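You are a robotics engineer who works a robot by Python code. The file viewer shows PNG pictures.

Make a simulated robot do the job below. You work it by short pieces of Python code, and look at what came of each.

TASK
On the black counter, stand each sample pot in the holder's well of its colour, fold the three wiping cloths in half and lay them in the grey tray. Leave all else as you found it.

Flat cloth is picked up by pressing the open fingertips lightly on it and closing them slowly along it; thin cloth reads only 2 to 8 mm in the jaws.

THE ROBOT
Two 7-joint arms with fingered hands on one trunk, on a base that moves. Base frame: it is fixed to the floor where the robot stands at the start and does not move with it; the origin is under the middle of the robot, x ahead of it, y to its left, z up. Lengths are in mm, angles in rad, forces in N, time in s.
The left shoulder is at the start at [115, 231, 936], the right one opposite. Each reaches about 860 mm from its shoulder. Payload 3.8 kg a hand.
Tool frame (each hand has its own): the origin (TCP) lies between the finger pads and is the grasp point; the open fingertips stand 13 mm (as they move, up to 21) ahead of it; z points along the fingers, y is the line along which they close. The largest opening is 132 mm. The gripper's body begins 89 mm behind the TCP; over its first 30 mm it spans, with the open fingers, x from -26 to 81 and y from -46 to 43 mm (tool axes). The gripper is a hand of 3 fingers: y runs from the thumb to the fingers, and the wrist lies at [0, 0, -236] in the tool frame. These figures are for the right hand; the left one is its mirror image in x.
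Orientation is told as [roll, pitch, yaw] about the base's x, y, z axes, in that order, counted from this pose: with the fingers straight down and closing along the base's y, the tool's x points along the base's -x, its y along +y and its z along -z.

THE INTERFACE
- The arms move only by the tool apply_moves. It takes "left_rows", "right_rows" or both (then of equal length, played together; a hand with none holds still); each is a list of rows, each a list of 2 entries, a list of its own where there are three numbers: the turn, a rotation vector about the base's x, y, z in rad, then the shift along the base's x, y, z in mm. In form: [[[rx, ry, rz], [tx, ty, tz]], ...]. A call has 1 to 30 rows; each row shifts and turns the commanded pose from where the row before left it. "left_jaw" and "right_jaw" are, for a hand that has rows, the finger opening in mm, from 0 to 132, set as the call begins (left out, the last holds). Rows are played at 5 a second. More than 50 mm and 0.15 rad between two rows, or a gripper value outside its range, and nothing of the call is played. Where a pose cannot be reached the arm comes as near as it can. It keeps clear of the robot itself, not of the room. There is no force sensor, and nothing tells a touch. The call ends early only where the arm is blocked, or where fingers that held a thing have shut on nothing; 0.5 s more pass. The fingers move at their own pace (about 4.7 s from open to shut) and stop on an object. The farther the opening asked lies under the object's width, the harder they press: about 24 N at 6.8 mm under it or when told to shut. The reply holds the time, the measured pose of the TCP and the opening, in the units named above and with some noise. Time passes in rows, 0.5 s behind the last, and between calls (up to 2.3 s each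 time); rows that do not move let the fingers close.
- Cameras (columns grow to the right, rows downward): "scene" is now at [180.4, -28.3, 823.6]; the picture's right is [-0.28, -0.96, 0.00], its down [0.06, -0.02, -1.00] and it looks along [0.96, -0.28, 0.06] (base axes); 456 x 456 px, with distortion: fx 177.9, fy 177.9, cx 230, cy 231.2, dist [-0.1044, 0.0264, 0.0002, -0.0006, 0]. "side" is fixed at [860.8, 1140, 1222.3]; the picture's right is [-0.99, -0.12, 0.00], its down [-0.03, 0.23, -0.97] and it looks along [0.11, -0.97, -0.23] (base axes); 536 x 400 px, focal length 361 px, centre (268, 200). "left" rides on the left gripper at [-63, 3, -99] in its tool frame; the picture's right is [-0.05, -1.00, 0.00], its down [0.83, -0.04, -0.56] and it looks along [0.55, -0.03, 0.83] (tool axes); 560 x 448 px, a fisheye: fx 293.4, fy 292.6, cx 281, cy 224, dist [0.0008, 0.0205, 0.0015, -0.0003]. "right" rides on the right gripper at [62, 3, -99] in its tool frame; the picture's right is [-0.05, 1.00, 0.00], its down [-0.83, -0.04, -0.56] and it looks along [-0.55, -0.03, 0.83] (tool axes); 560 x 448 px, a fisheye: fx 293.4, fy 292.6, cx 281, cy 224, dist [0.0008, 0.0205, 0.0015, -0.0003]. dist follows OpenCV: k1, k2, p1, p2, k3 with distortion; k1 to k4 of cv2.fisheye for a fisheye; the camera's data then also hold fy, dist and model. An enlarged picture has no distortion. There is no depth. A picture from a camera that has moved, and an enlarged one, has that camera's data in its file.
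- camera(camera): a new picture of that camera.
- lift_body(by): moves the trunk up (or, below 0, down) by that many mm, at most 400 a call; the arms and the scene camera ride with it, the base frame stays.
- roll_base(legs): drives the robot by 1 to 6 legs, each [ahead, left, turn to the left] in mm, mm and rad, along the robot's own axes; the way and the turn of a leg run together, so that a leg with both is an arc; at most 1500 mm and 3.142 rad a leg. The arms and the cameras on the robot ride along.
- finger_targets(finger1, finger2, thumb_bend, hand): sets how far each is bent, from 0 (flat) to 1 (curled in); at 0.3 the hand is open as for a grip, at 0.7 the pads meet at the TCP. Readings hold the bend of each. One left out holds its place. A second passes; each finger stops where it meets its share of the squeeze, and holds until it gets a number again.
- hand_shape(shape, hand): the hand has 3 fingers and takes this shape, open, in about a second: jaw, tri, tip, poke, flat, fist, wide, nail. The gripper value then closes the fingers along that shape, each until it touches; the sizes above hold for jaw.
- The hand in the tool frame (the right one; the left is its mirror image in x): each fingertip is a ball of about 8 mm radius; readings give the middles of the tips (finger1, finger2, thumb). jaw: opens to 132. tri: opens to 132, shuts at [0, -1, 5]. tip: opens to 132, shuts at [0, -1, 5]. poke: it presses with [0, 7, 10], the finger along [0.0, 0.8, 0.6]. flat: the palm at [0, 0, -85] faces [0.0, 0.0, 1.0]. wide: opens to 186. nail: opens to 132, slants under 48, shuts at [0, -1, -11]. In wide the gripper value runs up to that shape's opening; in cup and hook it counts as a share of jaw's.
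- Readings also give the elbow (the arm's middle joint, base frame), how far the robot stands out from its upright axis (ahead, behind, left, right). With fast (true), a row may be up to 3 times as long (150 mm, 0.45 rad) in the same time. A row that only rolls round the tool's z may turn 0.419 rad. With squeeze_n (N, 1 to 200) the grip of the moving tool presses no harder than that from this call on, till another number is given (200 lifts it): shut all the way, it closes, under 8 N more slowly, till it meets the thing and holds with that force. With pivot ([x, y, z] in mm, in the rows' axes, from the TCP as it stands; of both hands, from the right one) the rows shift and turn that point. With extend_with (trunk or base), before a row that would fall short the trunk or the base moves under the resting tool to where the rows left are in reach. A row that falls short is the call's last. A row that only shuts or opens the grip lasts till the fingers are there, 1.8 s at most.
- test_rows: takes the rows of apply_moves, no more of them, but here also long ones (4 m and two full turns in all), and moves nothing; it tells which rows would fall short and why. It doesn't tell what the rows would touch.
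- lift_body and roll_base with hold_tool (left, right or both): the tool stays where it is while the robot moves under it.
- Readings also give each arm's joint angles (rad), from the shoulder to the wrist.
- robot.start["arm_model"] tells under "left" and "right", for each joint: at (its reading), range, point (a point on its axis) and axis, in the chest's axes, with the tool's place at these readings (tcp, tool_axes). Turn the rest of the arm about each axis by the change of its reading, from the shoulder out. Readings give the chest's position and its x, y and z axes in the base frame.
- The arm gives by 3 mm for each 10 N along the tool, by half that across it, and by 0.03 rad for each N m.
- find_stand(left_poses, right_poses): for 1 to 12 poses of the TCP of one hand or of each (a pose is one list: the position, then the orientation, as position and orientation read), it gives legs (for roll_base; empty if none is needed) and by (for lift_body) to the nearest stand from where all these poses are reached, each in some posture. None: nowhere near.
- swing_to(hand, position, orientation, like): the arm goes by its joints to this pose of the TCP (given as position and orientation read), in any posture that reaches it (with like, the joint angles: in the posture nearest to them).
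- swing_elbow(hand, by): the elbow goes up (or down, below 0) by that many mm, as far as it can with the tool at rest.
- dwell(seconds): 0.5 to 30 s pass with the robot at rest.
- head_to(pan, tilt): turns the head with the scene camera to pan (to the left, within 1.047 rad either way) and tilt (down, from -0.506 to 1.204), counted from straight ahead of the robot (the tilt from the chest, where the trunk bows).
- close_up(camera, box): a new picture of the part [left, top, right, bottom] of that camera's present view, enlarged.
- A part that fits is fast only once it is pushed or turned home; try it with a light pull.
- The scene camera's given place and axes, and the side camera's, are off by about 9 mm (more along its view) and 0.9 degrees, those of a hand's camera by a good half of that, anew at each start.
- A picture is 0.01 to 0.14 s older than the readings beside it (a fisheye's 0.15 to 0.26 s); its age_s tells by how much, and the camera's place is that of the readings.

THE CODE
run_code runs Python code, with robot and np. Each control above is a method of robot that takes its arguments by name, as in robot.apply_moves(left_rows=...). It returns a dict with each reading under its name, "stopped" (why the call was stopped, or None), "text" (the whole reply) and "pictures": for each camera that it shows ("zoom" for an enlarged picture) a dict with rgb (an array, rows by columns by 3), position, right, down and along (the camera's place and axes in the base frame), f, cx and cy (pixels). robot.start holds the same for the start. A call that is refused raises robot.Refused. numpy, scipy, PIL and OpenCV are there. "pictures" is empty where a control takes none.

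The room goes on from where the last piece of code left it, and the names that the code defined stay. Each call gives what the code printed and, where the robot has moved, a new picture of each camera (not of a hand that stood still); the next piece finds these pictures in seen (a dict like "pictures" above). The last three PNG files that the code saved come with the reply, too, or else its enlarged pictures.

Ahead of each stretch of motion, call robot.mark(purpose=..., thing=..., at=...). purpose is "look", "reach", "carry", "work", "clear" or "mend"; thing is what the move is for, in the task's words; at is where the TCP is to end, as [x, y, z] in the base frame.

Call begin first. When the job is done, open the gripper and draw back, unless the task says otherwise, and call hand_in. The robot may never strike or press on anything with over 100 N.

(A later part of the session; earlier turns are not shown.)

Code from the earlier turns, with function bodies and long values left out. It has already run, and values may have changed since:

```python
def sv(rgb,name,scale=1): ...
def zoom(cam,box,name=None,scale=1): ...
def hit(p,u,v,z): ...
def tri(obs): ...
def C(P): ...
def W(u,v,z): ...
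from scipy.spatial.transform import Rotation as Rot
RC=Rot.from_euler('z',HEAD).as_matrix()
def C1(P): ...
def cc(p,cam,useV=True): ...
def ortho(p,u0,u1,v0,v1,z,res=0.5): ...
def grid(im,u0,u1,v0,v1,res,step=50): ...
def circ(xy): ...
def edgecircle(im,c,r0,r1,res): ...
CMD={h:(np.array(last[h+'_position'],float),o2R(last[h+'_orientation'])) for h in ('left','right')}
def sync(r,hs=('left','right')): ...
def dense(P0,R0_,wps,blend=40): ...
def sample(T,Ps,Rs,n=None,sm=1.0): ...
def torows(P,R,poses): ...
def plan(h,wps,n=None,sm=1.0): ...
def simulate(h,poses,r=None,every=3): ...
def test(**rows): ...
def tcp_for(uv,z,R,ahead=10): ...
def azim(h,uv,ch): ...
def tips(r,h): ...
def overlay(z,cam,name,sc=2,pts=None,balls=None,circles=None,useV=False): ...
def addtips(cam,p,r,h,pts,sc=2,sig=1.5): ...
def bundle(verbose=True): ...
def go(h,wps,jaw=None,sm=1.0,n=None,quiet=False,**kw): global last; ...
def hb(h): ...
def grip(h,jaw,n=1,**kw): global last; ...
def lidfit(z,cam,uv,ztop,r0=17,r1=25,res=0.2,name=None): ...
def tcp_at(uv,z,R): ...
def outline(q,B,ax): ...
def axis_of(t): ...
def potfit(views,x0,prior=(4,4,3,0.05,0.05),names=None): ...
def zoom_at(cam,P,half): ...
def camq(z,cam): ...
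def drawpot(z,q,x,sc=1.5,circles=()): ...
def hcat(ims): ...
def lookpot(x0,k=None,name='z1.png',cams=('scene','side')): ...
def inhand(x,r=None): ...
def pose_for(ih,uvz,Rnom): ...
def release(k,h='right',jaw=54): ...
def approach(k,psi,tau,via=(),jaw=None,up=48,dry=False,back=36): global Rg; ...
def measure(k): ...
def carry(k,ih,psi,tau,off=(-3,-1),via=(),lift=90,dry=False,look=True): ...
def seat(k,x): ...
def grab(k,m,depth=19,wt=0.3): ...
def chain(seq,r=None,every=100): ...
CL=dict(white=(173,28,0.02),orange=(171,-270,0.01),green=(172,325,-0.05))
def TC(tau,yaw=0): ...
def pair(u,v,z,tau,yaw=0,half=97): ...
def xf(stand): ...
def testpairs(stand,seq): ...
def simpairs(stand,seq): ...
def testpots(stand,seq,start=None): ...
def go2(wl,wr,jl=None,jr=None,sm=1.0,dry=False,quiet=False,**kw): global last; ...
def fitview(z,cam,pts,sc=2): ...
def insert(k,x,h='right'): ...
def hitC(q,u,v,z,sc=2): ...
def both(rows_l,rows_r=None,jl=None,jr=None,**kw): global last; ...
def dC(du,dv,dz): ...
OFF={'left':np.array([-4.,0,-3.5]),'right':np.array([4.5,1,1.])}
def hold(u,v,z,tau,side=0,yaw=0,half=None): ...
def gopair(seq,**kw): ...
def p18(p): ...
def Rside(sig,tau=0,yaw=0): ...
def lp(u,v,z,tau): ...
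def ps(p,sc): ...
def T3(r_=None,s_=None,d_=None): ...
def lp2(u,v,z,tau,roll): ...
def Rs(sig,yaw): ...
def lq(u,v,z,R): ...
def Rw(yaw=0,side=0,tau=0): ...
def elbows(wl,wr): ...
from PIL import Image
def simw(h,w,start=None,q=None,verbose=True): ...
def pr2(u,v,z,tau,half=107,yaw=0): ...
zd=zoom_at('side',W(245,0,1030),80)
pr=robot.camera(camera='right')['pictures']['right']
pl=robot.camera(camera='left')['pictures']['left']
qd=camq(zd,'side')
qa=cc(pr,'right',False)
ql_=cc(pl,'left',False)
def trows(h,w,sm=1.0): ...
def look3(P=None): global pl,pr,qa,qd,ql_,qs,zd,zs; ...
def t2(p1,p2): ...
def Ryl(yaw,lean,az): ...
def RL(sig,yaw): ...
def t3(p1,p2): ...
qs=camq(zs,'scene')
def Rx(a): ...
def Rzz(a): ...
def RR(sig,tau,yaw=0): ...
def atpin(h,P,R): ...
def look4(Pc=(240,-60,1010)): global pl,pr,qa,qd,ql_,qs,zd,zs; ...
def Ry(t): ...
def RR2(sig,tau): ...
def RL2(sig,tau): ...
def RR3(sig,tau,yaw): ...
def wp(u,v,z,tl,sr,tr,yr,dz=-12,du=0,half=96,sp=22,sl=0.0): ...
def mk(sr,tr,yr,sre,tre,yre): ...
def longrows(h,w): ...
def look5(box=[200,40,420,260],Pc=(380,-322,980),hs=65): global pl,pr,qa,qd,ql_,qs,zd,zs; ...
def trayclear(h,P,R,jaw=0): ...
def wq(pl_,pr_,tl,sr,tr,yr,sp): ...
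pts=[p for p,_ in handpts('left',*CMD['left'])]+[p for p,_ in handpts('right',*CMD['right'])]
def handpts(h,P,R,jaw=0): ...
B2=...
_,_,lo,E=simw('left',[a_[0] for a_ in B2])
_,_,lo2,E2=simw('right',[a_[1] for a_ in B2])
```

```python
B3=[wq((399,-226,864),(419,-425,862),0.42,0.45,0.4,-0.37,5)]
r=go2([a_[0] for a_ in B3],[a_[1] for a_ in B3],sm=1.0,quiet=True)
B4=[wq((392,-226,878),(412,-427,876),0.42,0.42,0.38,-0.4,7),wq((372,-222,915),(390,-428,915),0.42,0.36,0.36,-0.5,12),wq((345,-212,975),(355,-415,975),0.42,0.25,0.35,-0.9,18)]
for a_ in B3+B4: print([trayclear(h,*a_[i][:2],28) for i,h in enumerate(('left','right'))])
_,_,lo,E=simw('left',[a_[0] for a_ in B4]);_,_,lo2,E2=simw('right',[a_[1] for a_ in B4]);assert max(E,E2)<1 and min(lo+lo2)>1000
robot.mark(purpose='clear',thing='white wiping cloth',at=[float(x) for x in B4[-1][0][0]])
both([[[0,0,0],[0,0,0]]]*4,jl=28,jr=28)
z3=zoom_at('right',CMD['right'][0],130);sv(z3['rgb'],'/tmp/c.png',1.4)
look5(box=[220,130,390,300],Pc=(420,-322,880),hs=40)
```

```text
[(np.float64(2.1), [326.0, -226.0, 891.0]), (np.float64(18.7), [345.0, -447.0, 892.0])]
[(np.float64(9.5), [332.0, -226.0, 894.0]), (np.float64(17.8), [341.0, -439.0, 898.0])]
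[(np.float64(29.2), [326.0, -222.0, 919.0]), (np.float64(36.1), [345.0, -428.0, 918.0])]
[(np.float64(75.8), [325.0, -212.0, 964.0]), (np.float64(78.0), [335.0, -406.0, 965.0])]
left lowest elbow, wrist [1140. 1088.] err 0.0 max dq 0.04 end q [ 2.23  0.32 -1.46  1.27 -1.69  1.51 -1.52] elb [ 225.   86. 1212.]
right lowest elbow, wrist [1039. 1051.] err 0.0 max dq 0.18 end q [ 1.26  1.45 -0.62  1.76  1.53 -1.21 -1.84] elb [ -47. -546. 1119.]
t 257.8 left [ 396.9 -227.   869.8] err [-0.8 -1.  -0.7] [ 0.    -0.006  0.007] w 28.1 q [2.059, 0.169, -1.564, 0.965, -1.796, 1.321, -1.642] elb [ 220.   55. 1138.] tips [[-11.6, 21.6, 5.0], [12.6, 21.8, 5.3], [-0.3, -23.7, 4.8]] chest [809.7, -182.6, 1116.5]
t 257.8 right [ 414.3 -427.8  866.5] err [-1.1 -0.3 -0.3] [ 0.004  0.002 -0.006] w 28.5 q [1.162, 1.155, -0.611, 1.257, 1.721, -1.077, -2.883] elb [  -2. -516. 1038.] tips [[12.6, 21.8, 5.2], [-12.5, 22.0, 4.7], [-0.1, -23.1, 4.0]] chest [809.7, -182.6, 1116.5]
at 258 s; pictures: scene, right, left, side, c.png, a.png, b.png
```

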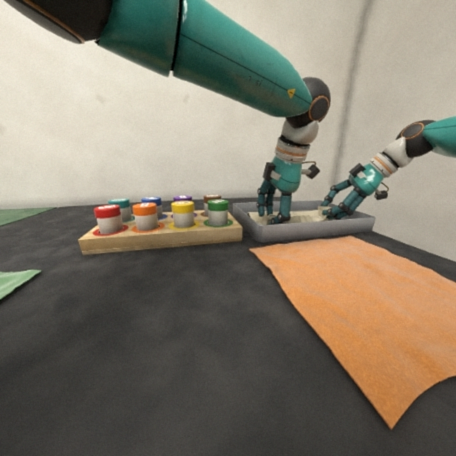

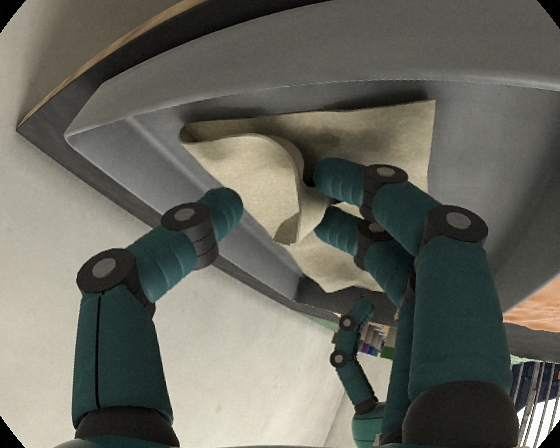

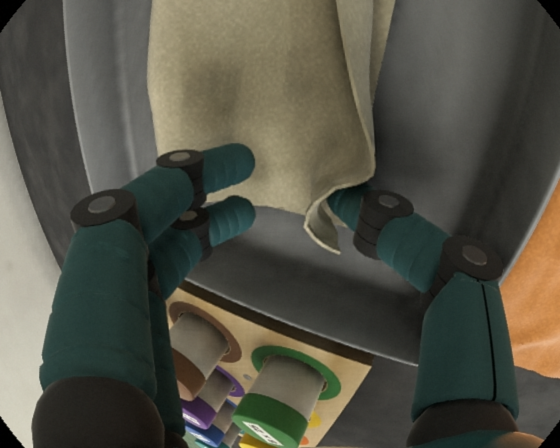

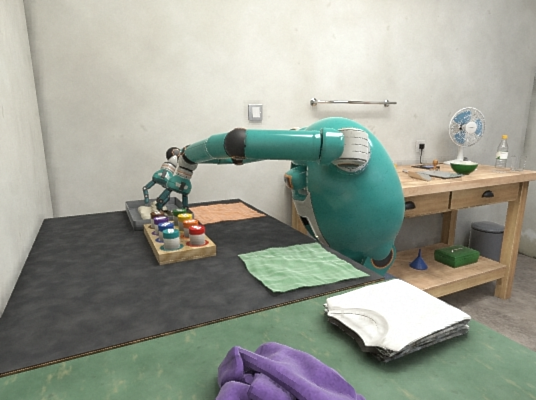

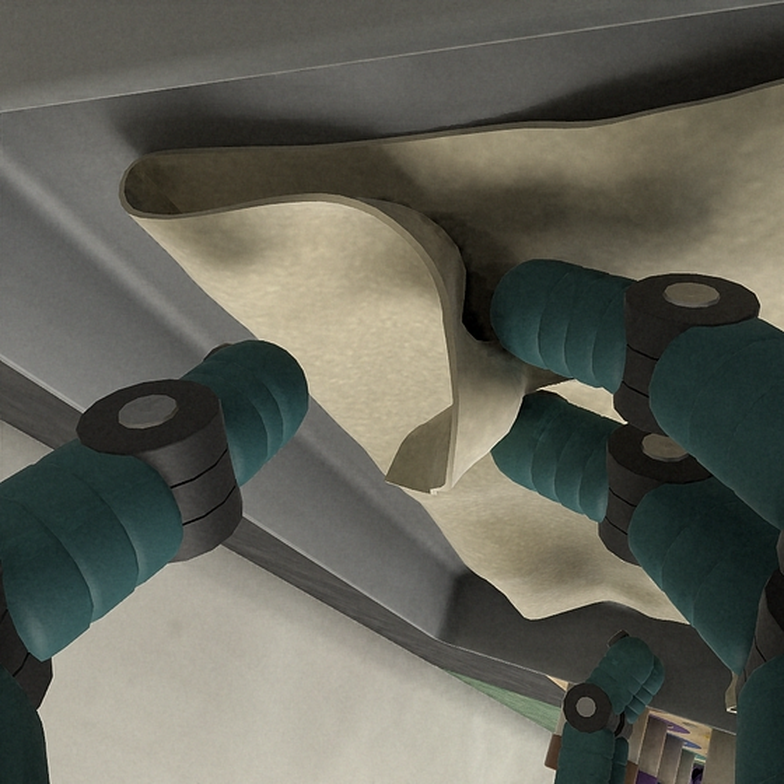

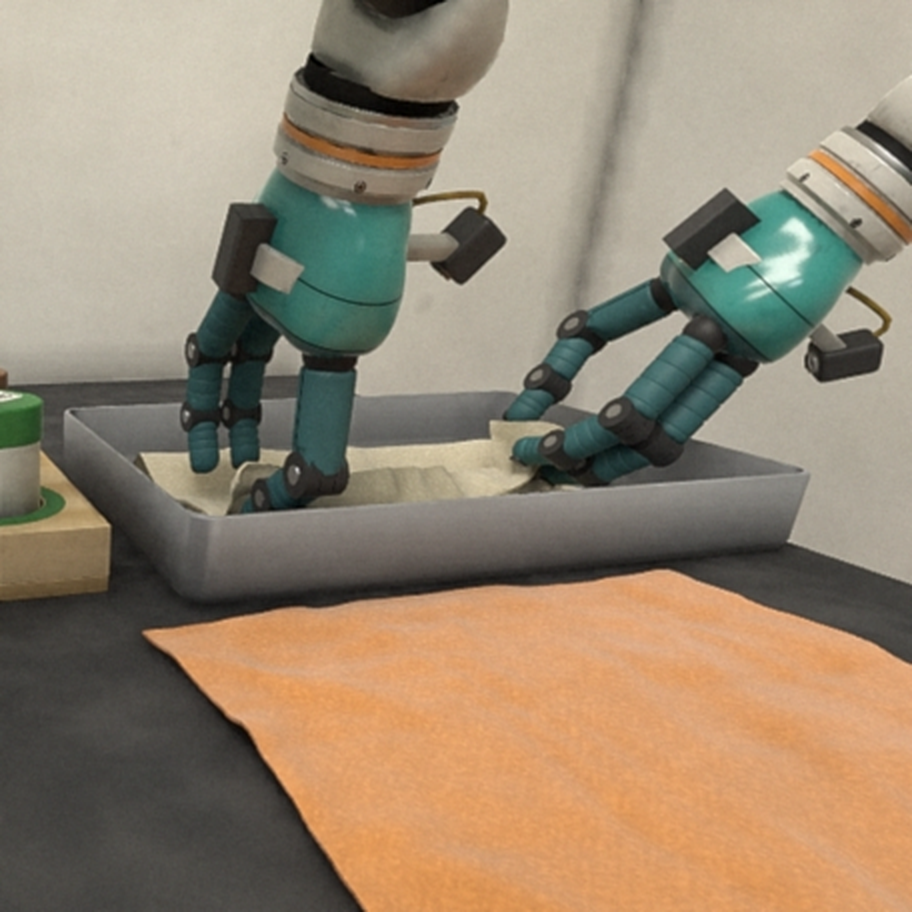

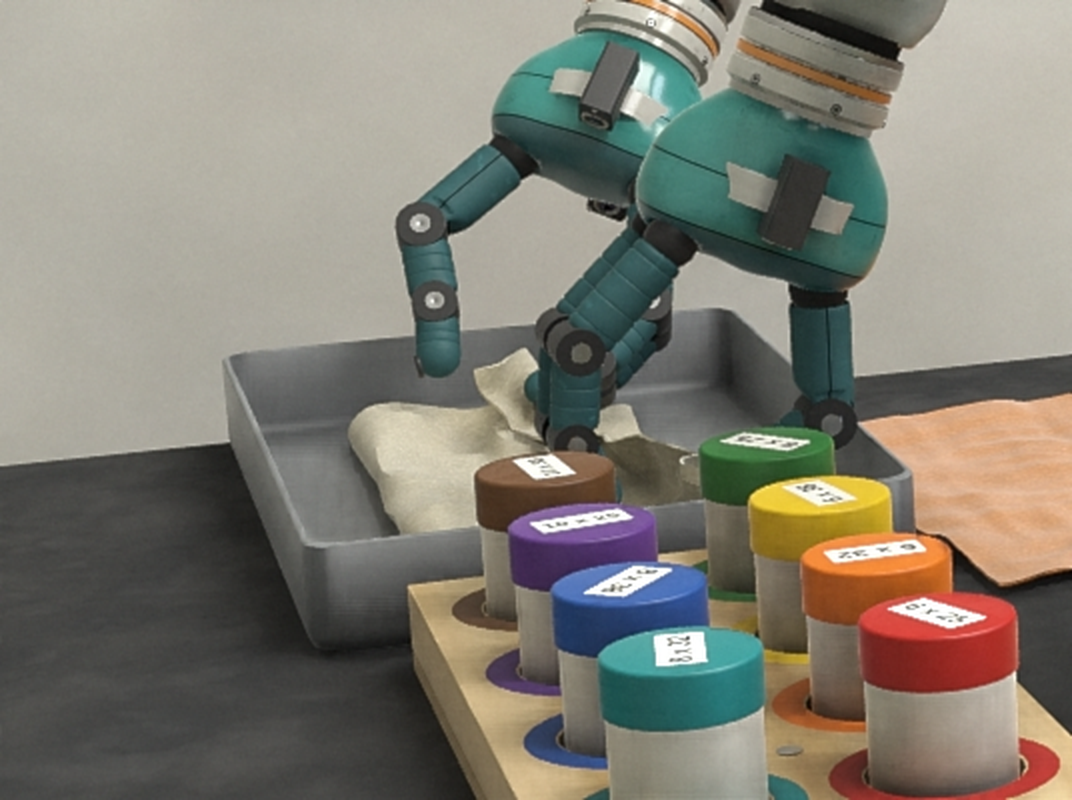

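```python
B4=[wq((392,-226,874),(399,-428,862),0.36,0.3,0.2,-0.4,8),wq((374,-224,893),(376,-430,863),0.32,0.2,0.1,-0.42,8),wq((362,-220,925),(364,-428,905),0.34,0.15,0.15,-0.6,14),wq((340,-210,980),(345,-412,980),0.38,0.1,0.25,-1.1,20)]
for a_ in B4: print([trayclear(h,*a_[i][:2],28) for i,h in enumerate(('left','right'))])
_,_,lo,E=simw('left',[a_[0] for a_ in B4]);_,_,lo2,E2=simw('right',[a_[1] for a_ in B4]);assert max(E,E2)<1 and min(lo+lo2)>1000
assert min(trayclear(h,*a_[i][:2],28)[0] for a_ in B4 for i,h in enumerate(('left','right')))>3
r=go2([a_[0] for a_ in B4],[a_[1] for a_ in B4],sm=1.0)
look5(box=[220,130,390,300],Pc=(420,-322,880),hs=40)
sv(np.hstack([pl['rgb'],pr['rgb']]),'/tmp/c.png',1.5)
```

```text
[(np.float64(10.2), [334.0, -226.0, 893.0]), (np.float64(14.8), [334.0, -435.0, 900.0])]
[(np.float64(13.5), [329.0, -224.0, 901.0]), (np.float64(4.3), [330.0, -431.0, 888.0])]
[(np.float64(34.3), [341.0, -220.0, 916.0]), (np.float64(22.2), [341.0, -426.0, 900.0])]
[(np.float64(81.1), [320.0, -210.0, 970.0]), (np.float64(85.8), [326.0, -399.0, 974.0])]
left lowest elbow, wrist [1139. 1089.] err 0.0 max dq 0.05 end q [ 2.23  0.33 -1.44  1.25 -1.65  1.52 -1.54] elb [ 225.   88. 1213.]
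right lowest elbow, wrist [1041. 1053.] err 0.0 max dq 0.16 end q [ 1.47  1.34 -0.73  1.66  1.49 -1.52 -1.58] elb [  -4. -528. 1128.]
t 261.3 left [ 337.8 -210.5  986.6] err [-1.2 -0.5  0. ] [-0.     0.001  0.005] w 28.1 q [2.236, 0.328, -1.436, 1.251, -1.651, 1.527, -1.539] elb [ 225.   87. 1213.] tips [[-11.6, 21.6, 5.0], [12.6, 21.8, 5.3], [-0.3, -23.7, 4.8]] chest [809.8, -182.6, 1116.0]
t 261.3 right [ 341.1 -411.2  986.7] err [-1.5  0.7  0.6] [ 0.003 -0.003 -0.005] w 28.5 q [1.491, 1.365, -0.77, 1.674, 1.51, -1.494, -1.573] elb [  -7. -529. 1134.] tips [[12.6, 21.8, 5.2], [-12.5, 22.0, 4.7], [-0.1, -23.1, 4.0]] chest [809.8, -182.6, 1116.0]
at 261 s; pictures: scene, right, left, side, a.png, b.png, c.png
```

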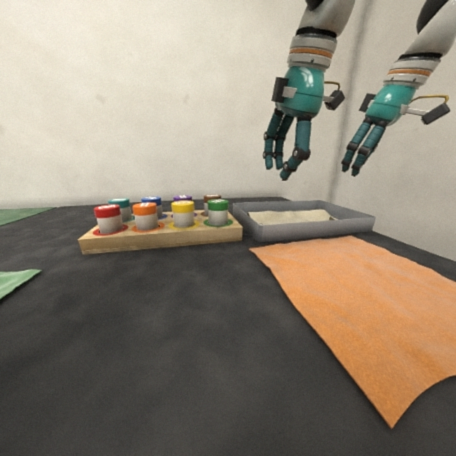

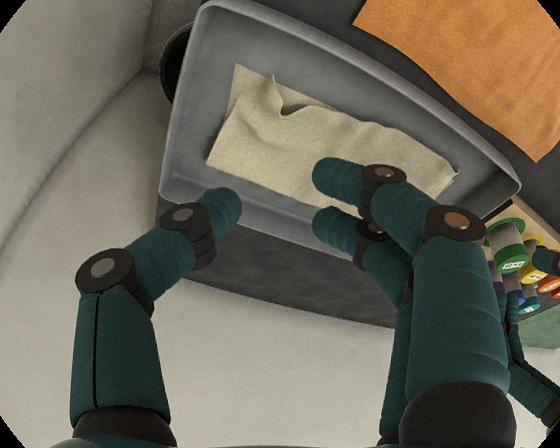

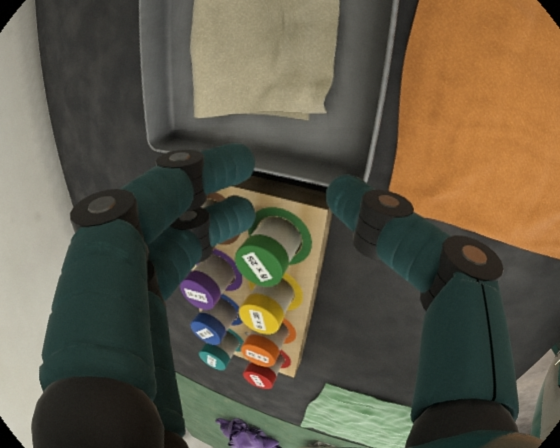

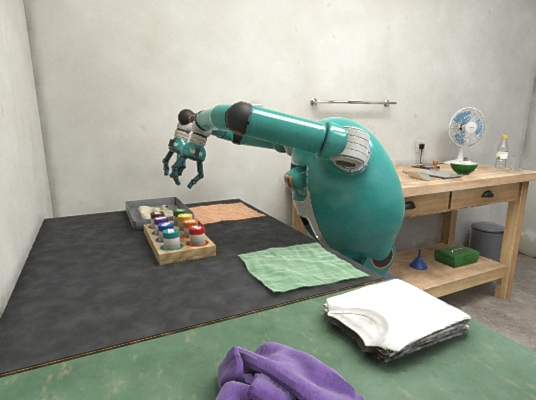

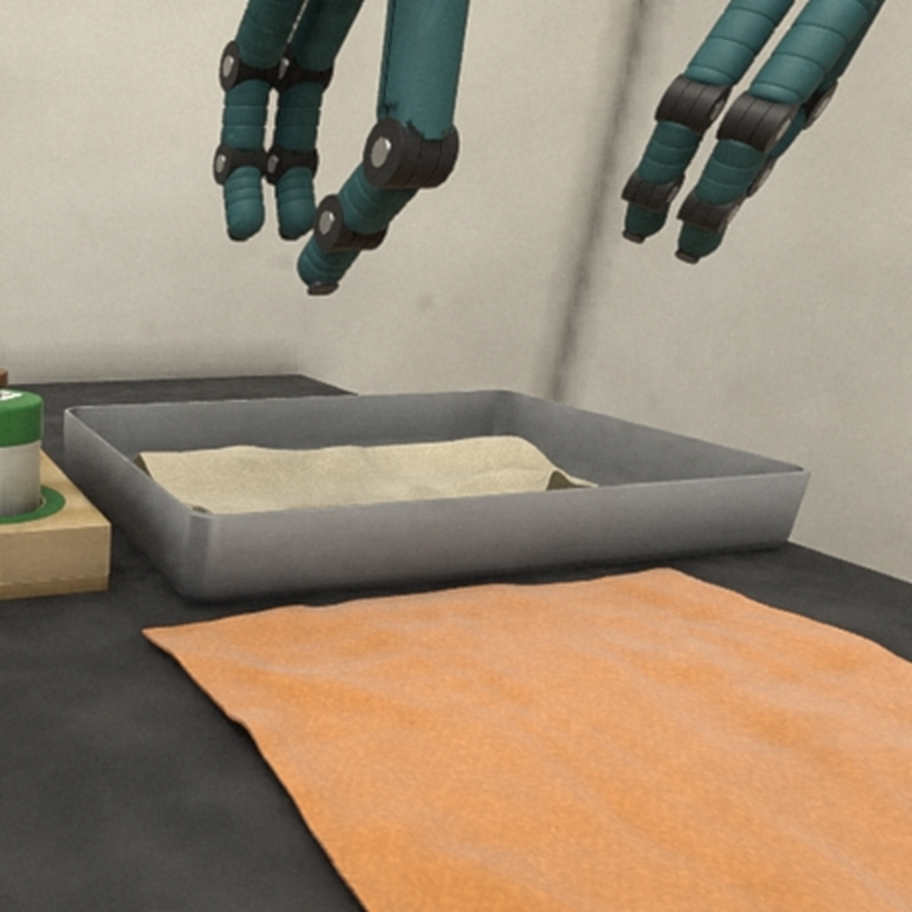

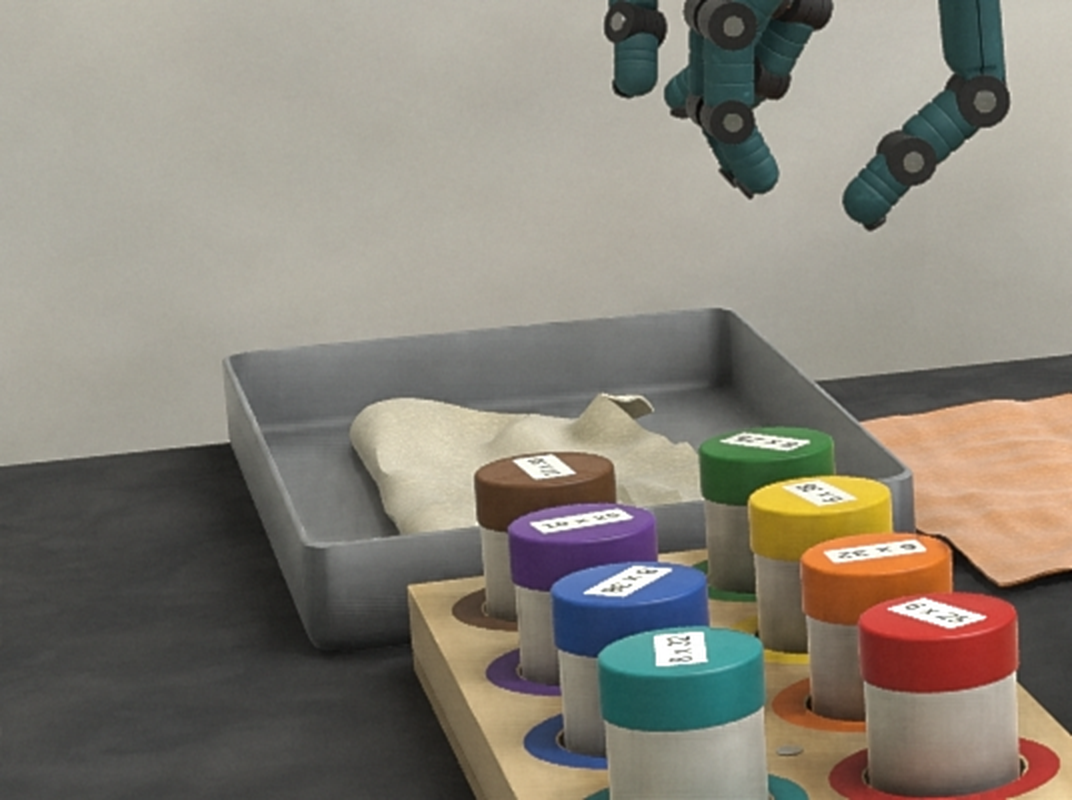

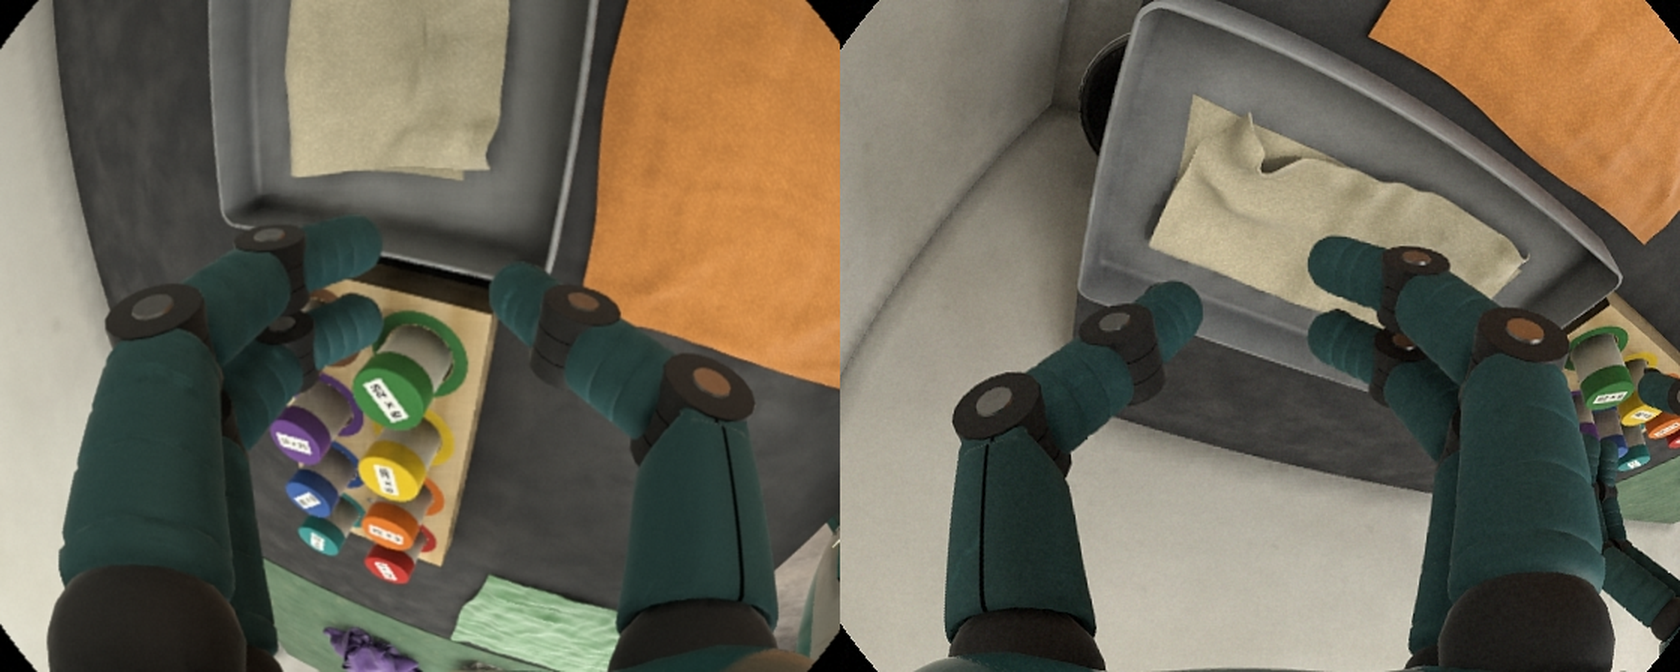

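```python
z3=zoom('right',[190,20,490,260]);q3=cc(z3,'right',False)
o=ortho(q3,300,540,-500,-160,845,0.3);Image.fromarray(grid(o,300,540,-500,-160,0.3)).save('/tmp/a.png')
z4=zoom('left',[150,0,400,200]);q4=cc(z4,'left',False)
o=ortho(q4,300,540,-400,-160,845,0.3);Image.fromarray(grid(o,300,540,-400,-160,0.3)).save('/tmp/b.png')
z5=zoom('right',[200,50,330,154]);sv(z5['rgb'],'/tmp/c.png',1.6)
print('C',C1(tri([(qa,273,75),(qd,*ps((654,410),2))])[0]))
```

```text
C [ 357.8 -427.2  845.8]
at 261 s; pictures: a.png, b.png, c.png
```

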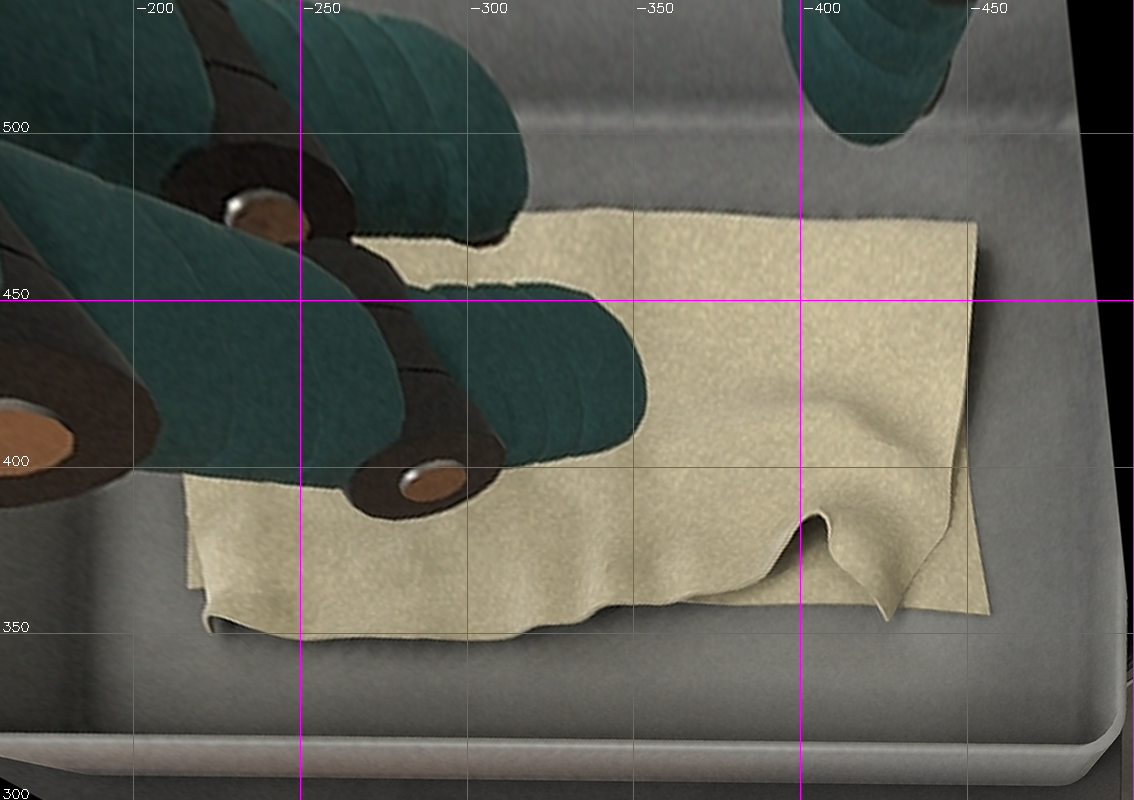

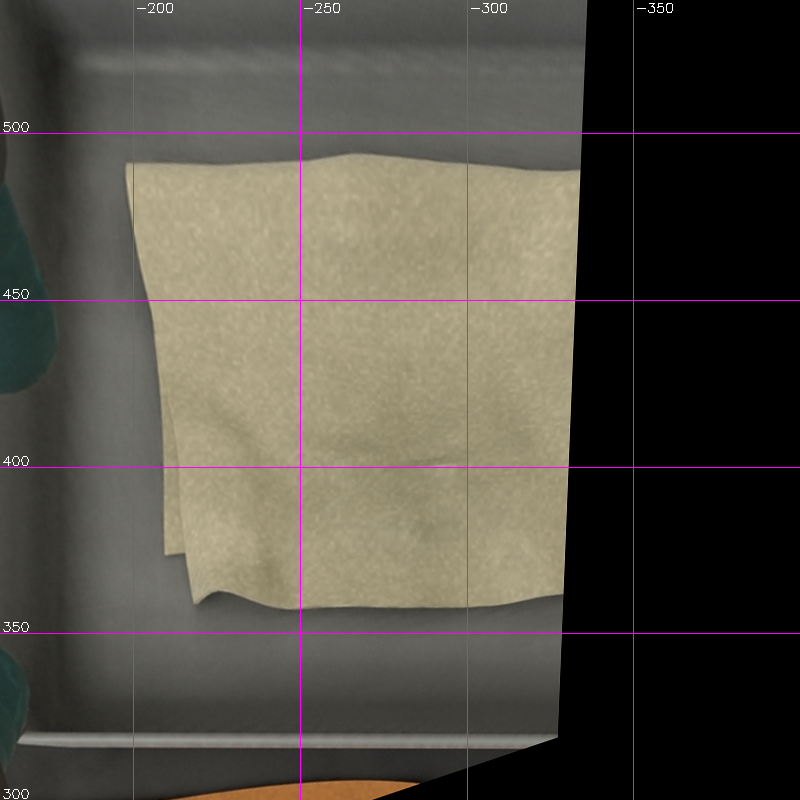

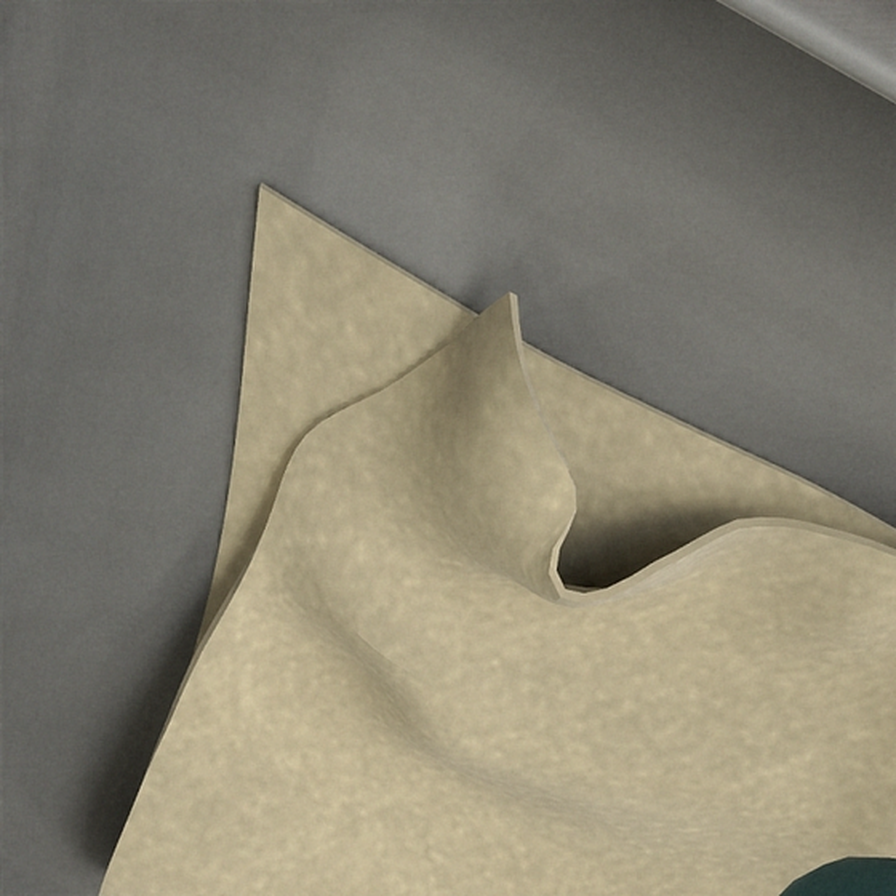

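```python
print(CL,OFF)
Rsw=TC(0.1)
Rmid=Rot.from_rotvec(0.5*Rot.from_matrix(Rsw@CMD['right'][1].T).as_rotvec()).as_matrix()@CMD['right'][1]
wr=[(W(362,-395,945),Rmid,20),(W(381,-368,885),Rsw,20),(W(382,-372,858),Rsw,9),(W(383,-420,857.5),Rsw,9),(W(386,-446,857.5),Rsw,8),(W(380,-448,890),Rsw,12)]
print([trayclear('right',p,R,10) for p,R,_ in wr])
wl=[(W(260,-175,965),TC(0.15),20),(W(175,-168,915),TC(0,0.016),20)]
simw('right',wr);simw('left',wl)
print(robot.test_rows(right_rows=longrows('right',wr))['text'],robot.test_rows(left_rows=longrows('left',wl))['text'])
```

```text
{'white': (np.float64(169.125), np.float64(29.424999999999997), -0.019644228044140465), 'orange': (np.float64(169.775), np.float64(-267.34999999999997), 0.015735752867034082), 'green': (np.float64(170.17499999999998), np.float64(328.275), -0.061689253176672815)} {'left': array([-4. ,  0. , -3.5]), 'right': array([4.5, 1. , 1. ])}
[(np.float64(62.0), [358.0, -405.0, 938.0]), (np.float64(27.5), [350.0, -368.0, 900.0]), (np.float64(12.9), [335.0, -372.0, 896.0]), (np.float64(13.4), [336.0, -420.0, 895.0]), (np.float64(7.0), [412.0, -458.0, 878.0]), (np.float64(7.8), [392.0, -460.0, 885.0])]
right lowest elbow, wrist [1064. 1093.] err 0.0 max dq 0.14 end q [ 1.5   1.07 -0.83  1.19  1.36 -1.63  0.21] elb [  62. -482. 1086.]
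left lowest elbow, wrist [1170. 1151.] err 0.0 max dq 0.06 end q [ 2.07  0.41 -1.36  1.69 -1.45  1.5  -1.21] elb [ 248.  122. 1170.]
every row is in reach
right fingertips at the last pose, as now bent (base frame): [[1509.0, -247.0, 887.0], [1522.0, -267.0, 887.0], [1478.0, -282.0, 883.0]] every row is in reach
left fingertips at the last pose, as now bent (base frame): [[1197.0, -147.0, 910.0], [1184.0, -127.0, 910.0], [1154.0, -162.0, 911.0]]
at 261 s; pictures: scene, side
```

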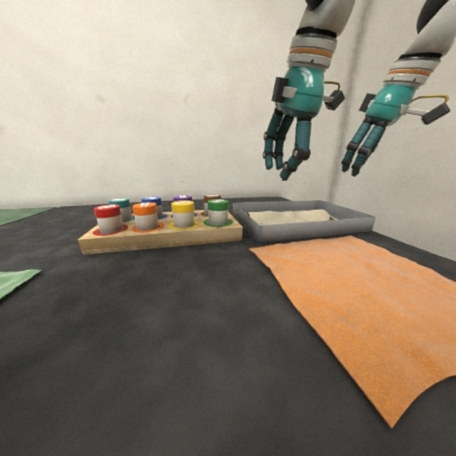

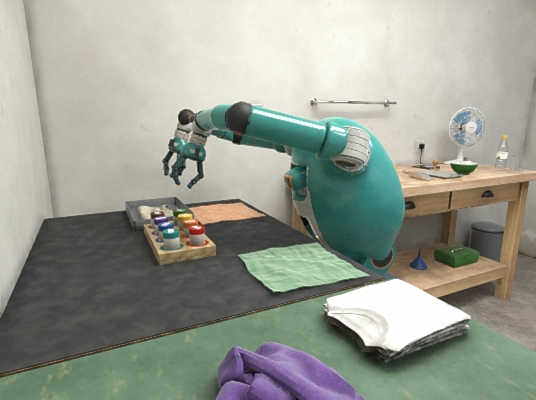

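```python
robot.mark(purpose='mend',thing='white wiping cloth: smooth the pucker at its corner',at=[float(x) for x in wr[2][0]])
wl3=[(W(260,-175,965),TC(0.15),20),(W(180,-169,925),TC(0.02,0.016),20),(W(175.5,-170,905),TC(0,0.016),20)]
r=go2(wl3,wr[:3],jl=90,jr=10)
look5(box=[220,130,390,300],Pc=(400,-400,860),hs=28)
sv(pr['rgb'],'/tmp/c.png',1.8)
```

```text
t 265.7 left [ 174.9 -170.6  904.8] err [-0.6 -0.6 -0.2] [ 0.004 -0.007  0.007] w 87.8 q [2.058, 0.393, -1.37, 1.684, -1.473, 1.494, -1.199] elb [ 248.  117. 1163.] tips [[-12.4, 52.1, 5.2], [12.5, 52.6, 4.8], [0.1, -54.7, 5.0]] chest [809.8, -182.6, 1116.2]
t 265.7 right [ 380.8 -372.2  858.1] err [-1.2 -0.2  0.1] [-0.001  0.002 -0.002] w 11.0 q [1.461, 0.974, -0.841, 1.326, 1.295, -1.614, 0.412] elb [  75. -465. 1061.] tips [[11.5, 13.0, 4.8], [-12.3, 13.5, 5.6], [-0.2, -14.1, 3.5]] chest [809.8, -182.6, 1116.2]
at 266 s; pictures: scene, right, left, side, a.png, b.png, c.png
```

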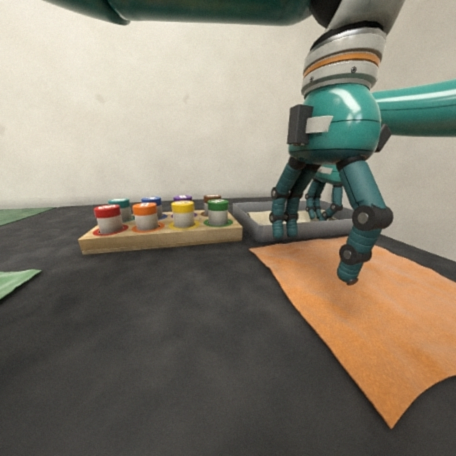

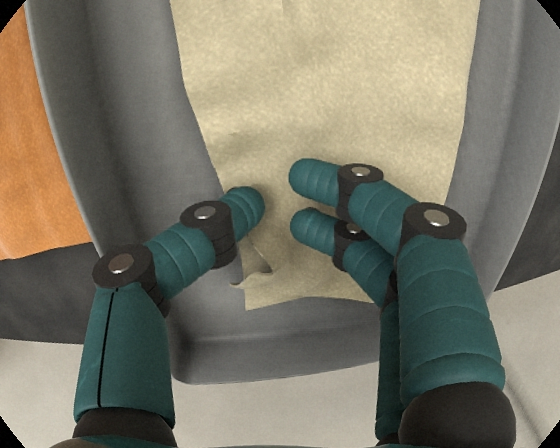

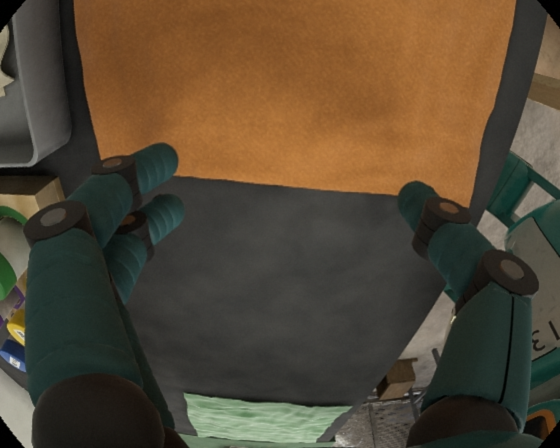

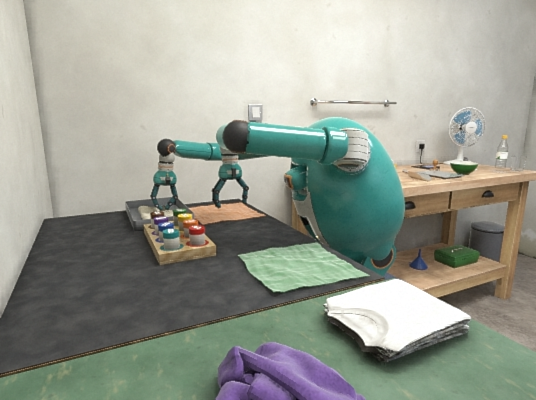

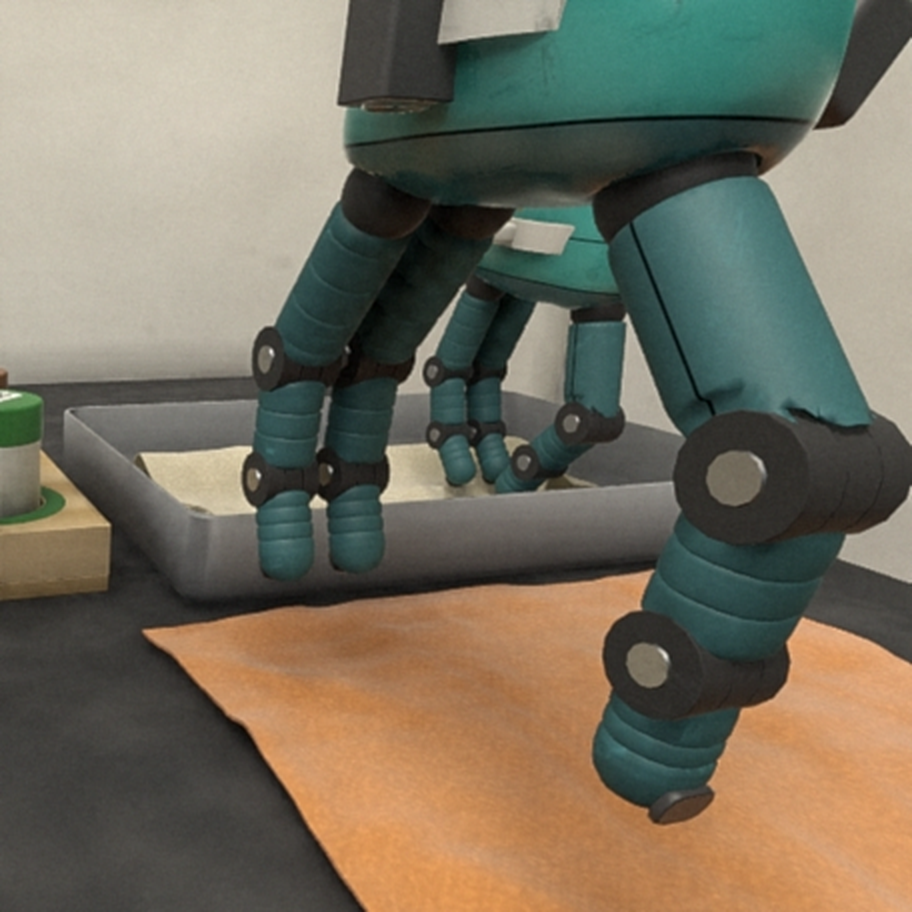

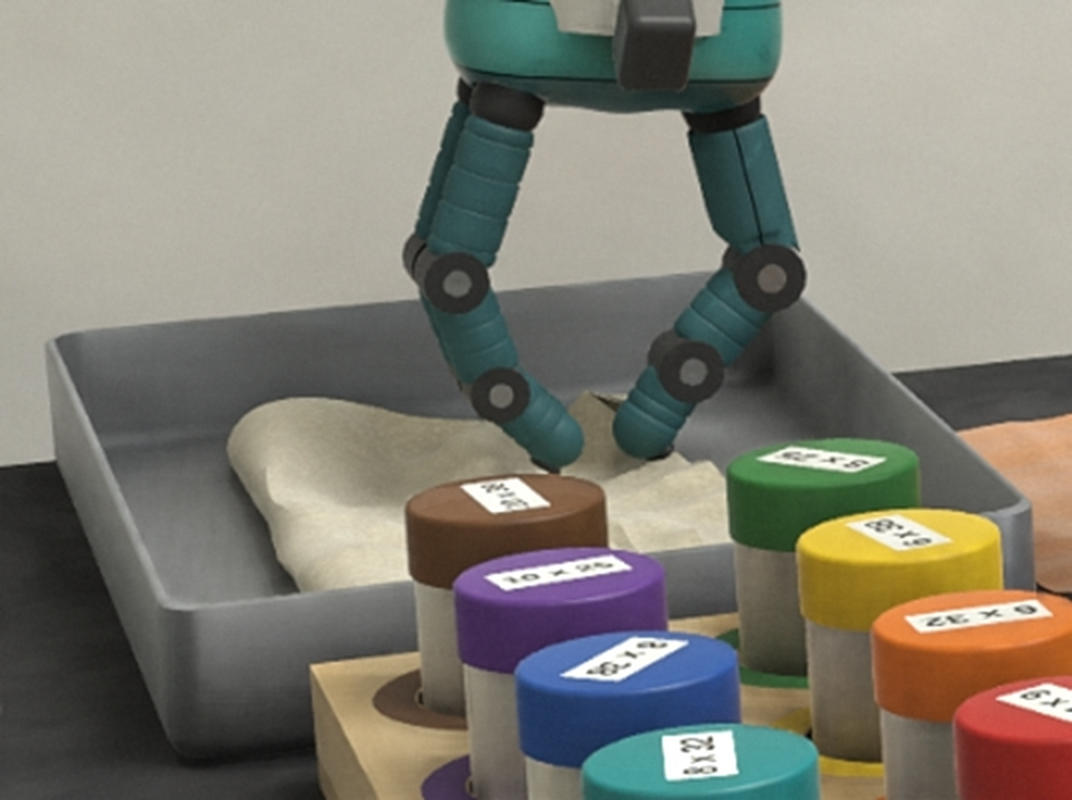

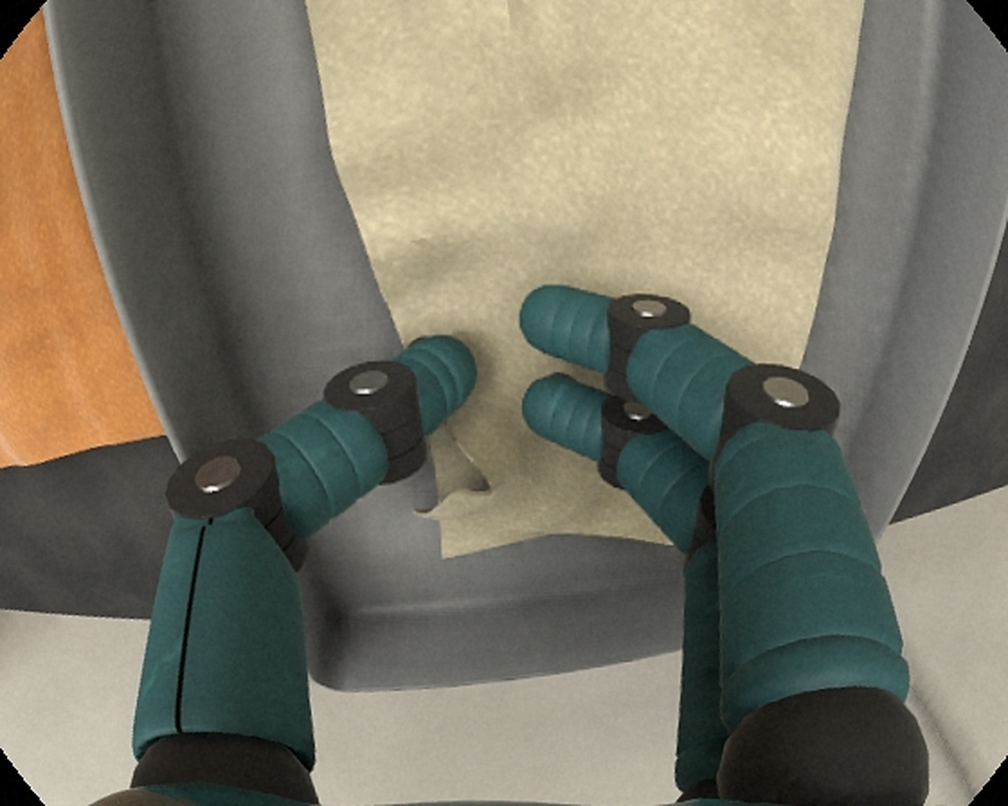

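```python
wr=[(W(390,-378,857.5),Rsw,8),(W(391,-420,857),Rsw,8),(W(392,-445,857),Rsw,7),(W(388,-446,892),Rsw,12)]
robot.mark(purpose='mend',thing='white wiping cloth: smooth the pucker at its corner',at=[float(x) for x in wr[2][0]])
r=go('right',wr)
look5(box=[220,130,390,300],Pc=(400,-400,860),hs=28)
z3=zoom('right',[130,0,450,256]);q3=cc(z3,'right',False)
o=ortho(q3,300,540,-500,-300,845,0.3);Image.fromarray(grid(o,300,540,-500,-300,0.3)).save('/tmp/c.png')
```

```text
t 269.2 right [ 386.4 -445.3  891.6] err [-1.6  0.7 -0.4] [-0.     0.002  0.   ] w 11.0 q [1.517, 1.04, -0.831, 1.147, 1.342, -1.632, 0.197] elb [  69. -475. 1086.] tips [[11.5, 13.0, 4.8], [-12.3, 13.5, 5.6], [-0.2, -14.1, 3.5]] chest [809.5, -182.7, 1117.0]
at 269 s; pictures: scene, right, side, a.png, b.png, c.png
```

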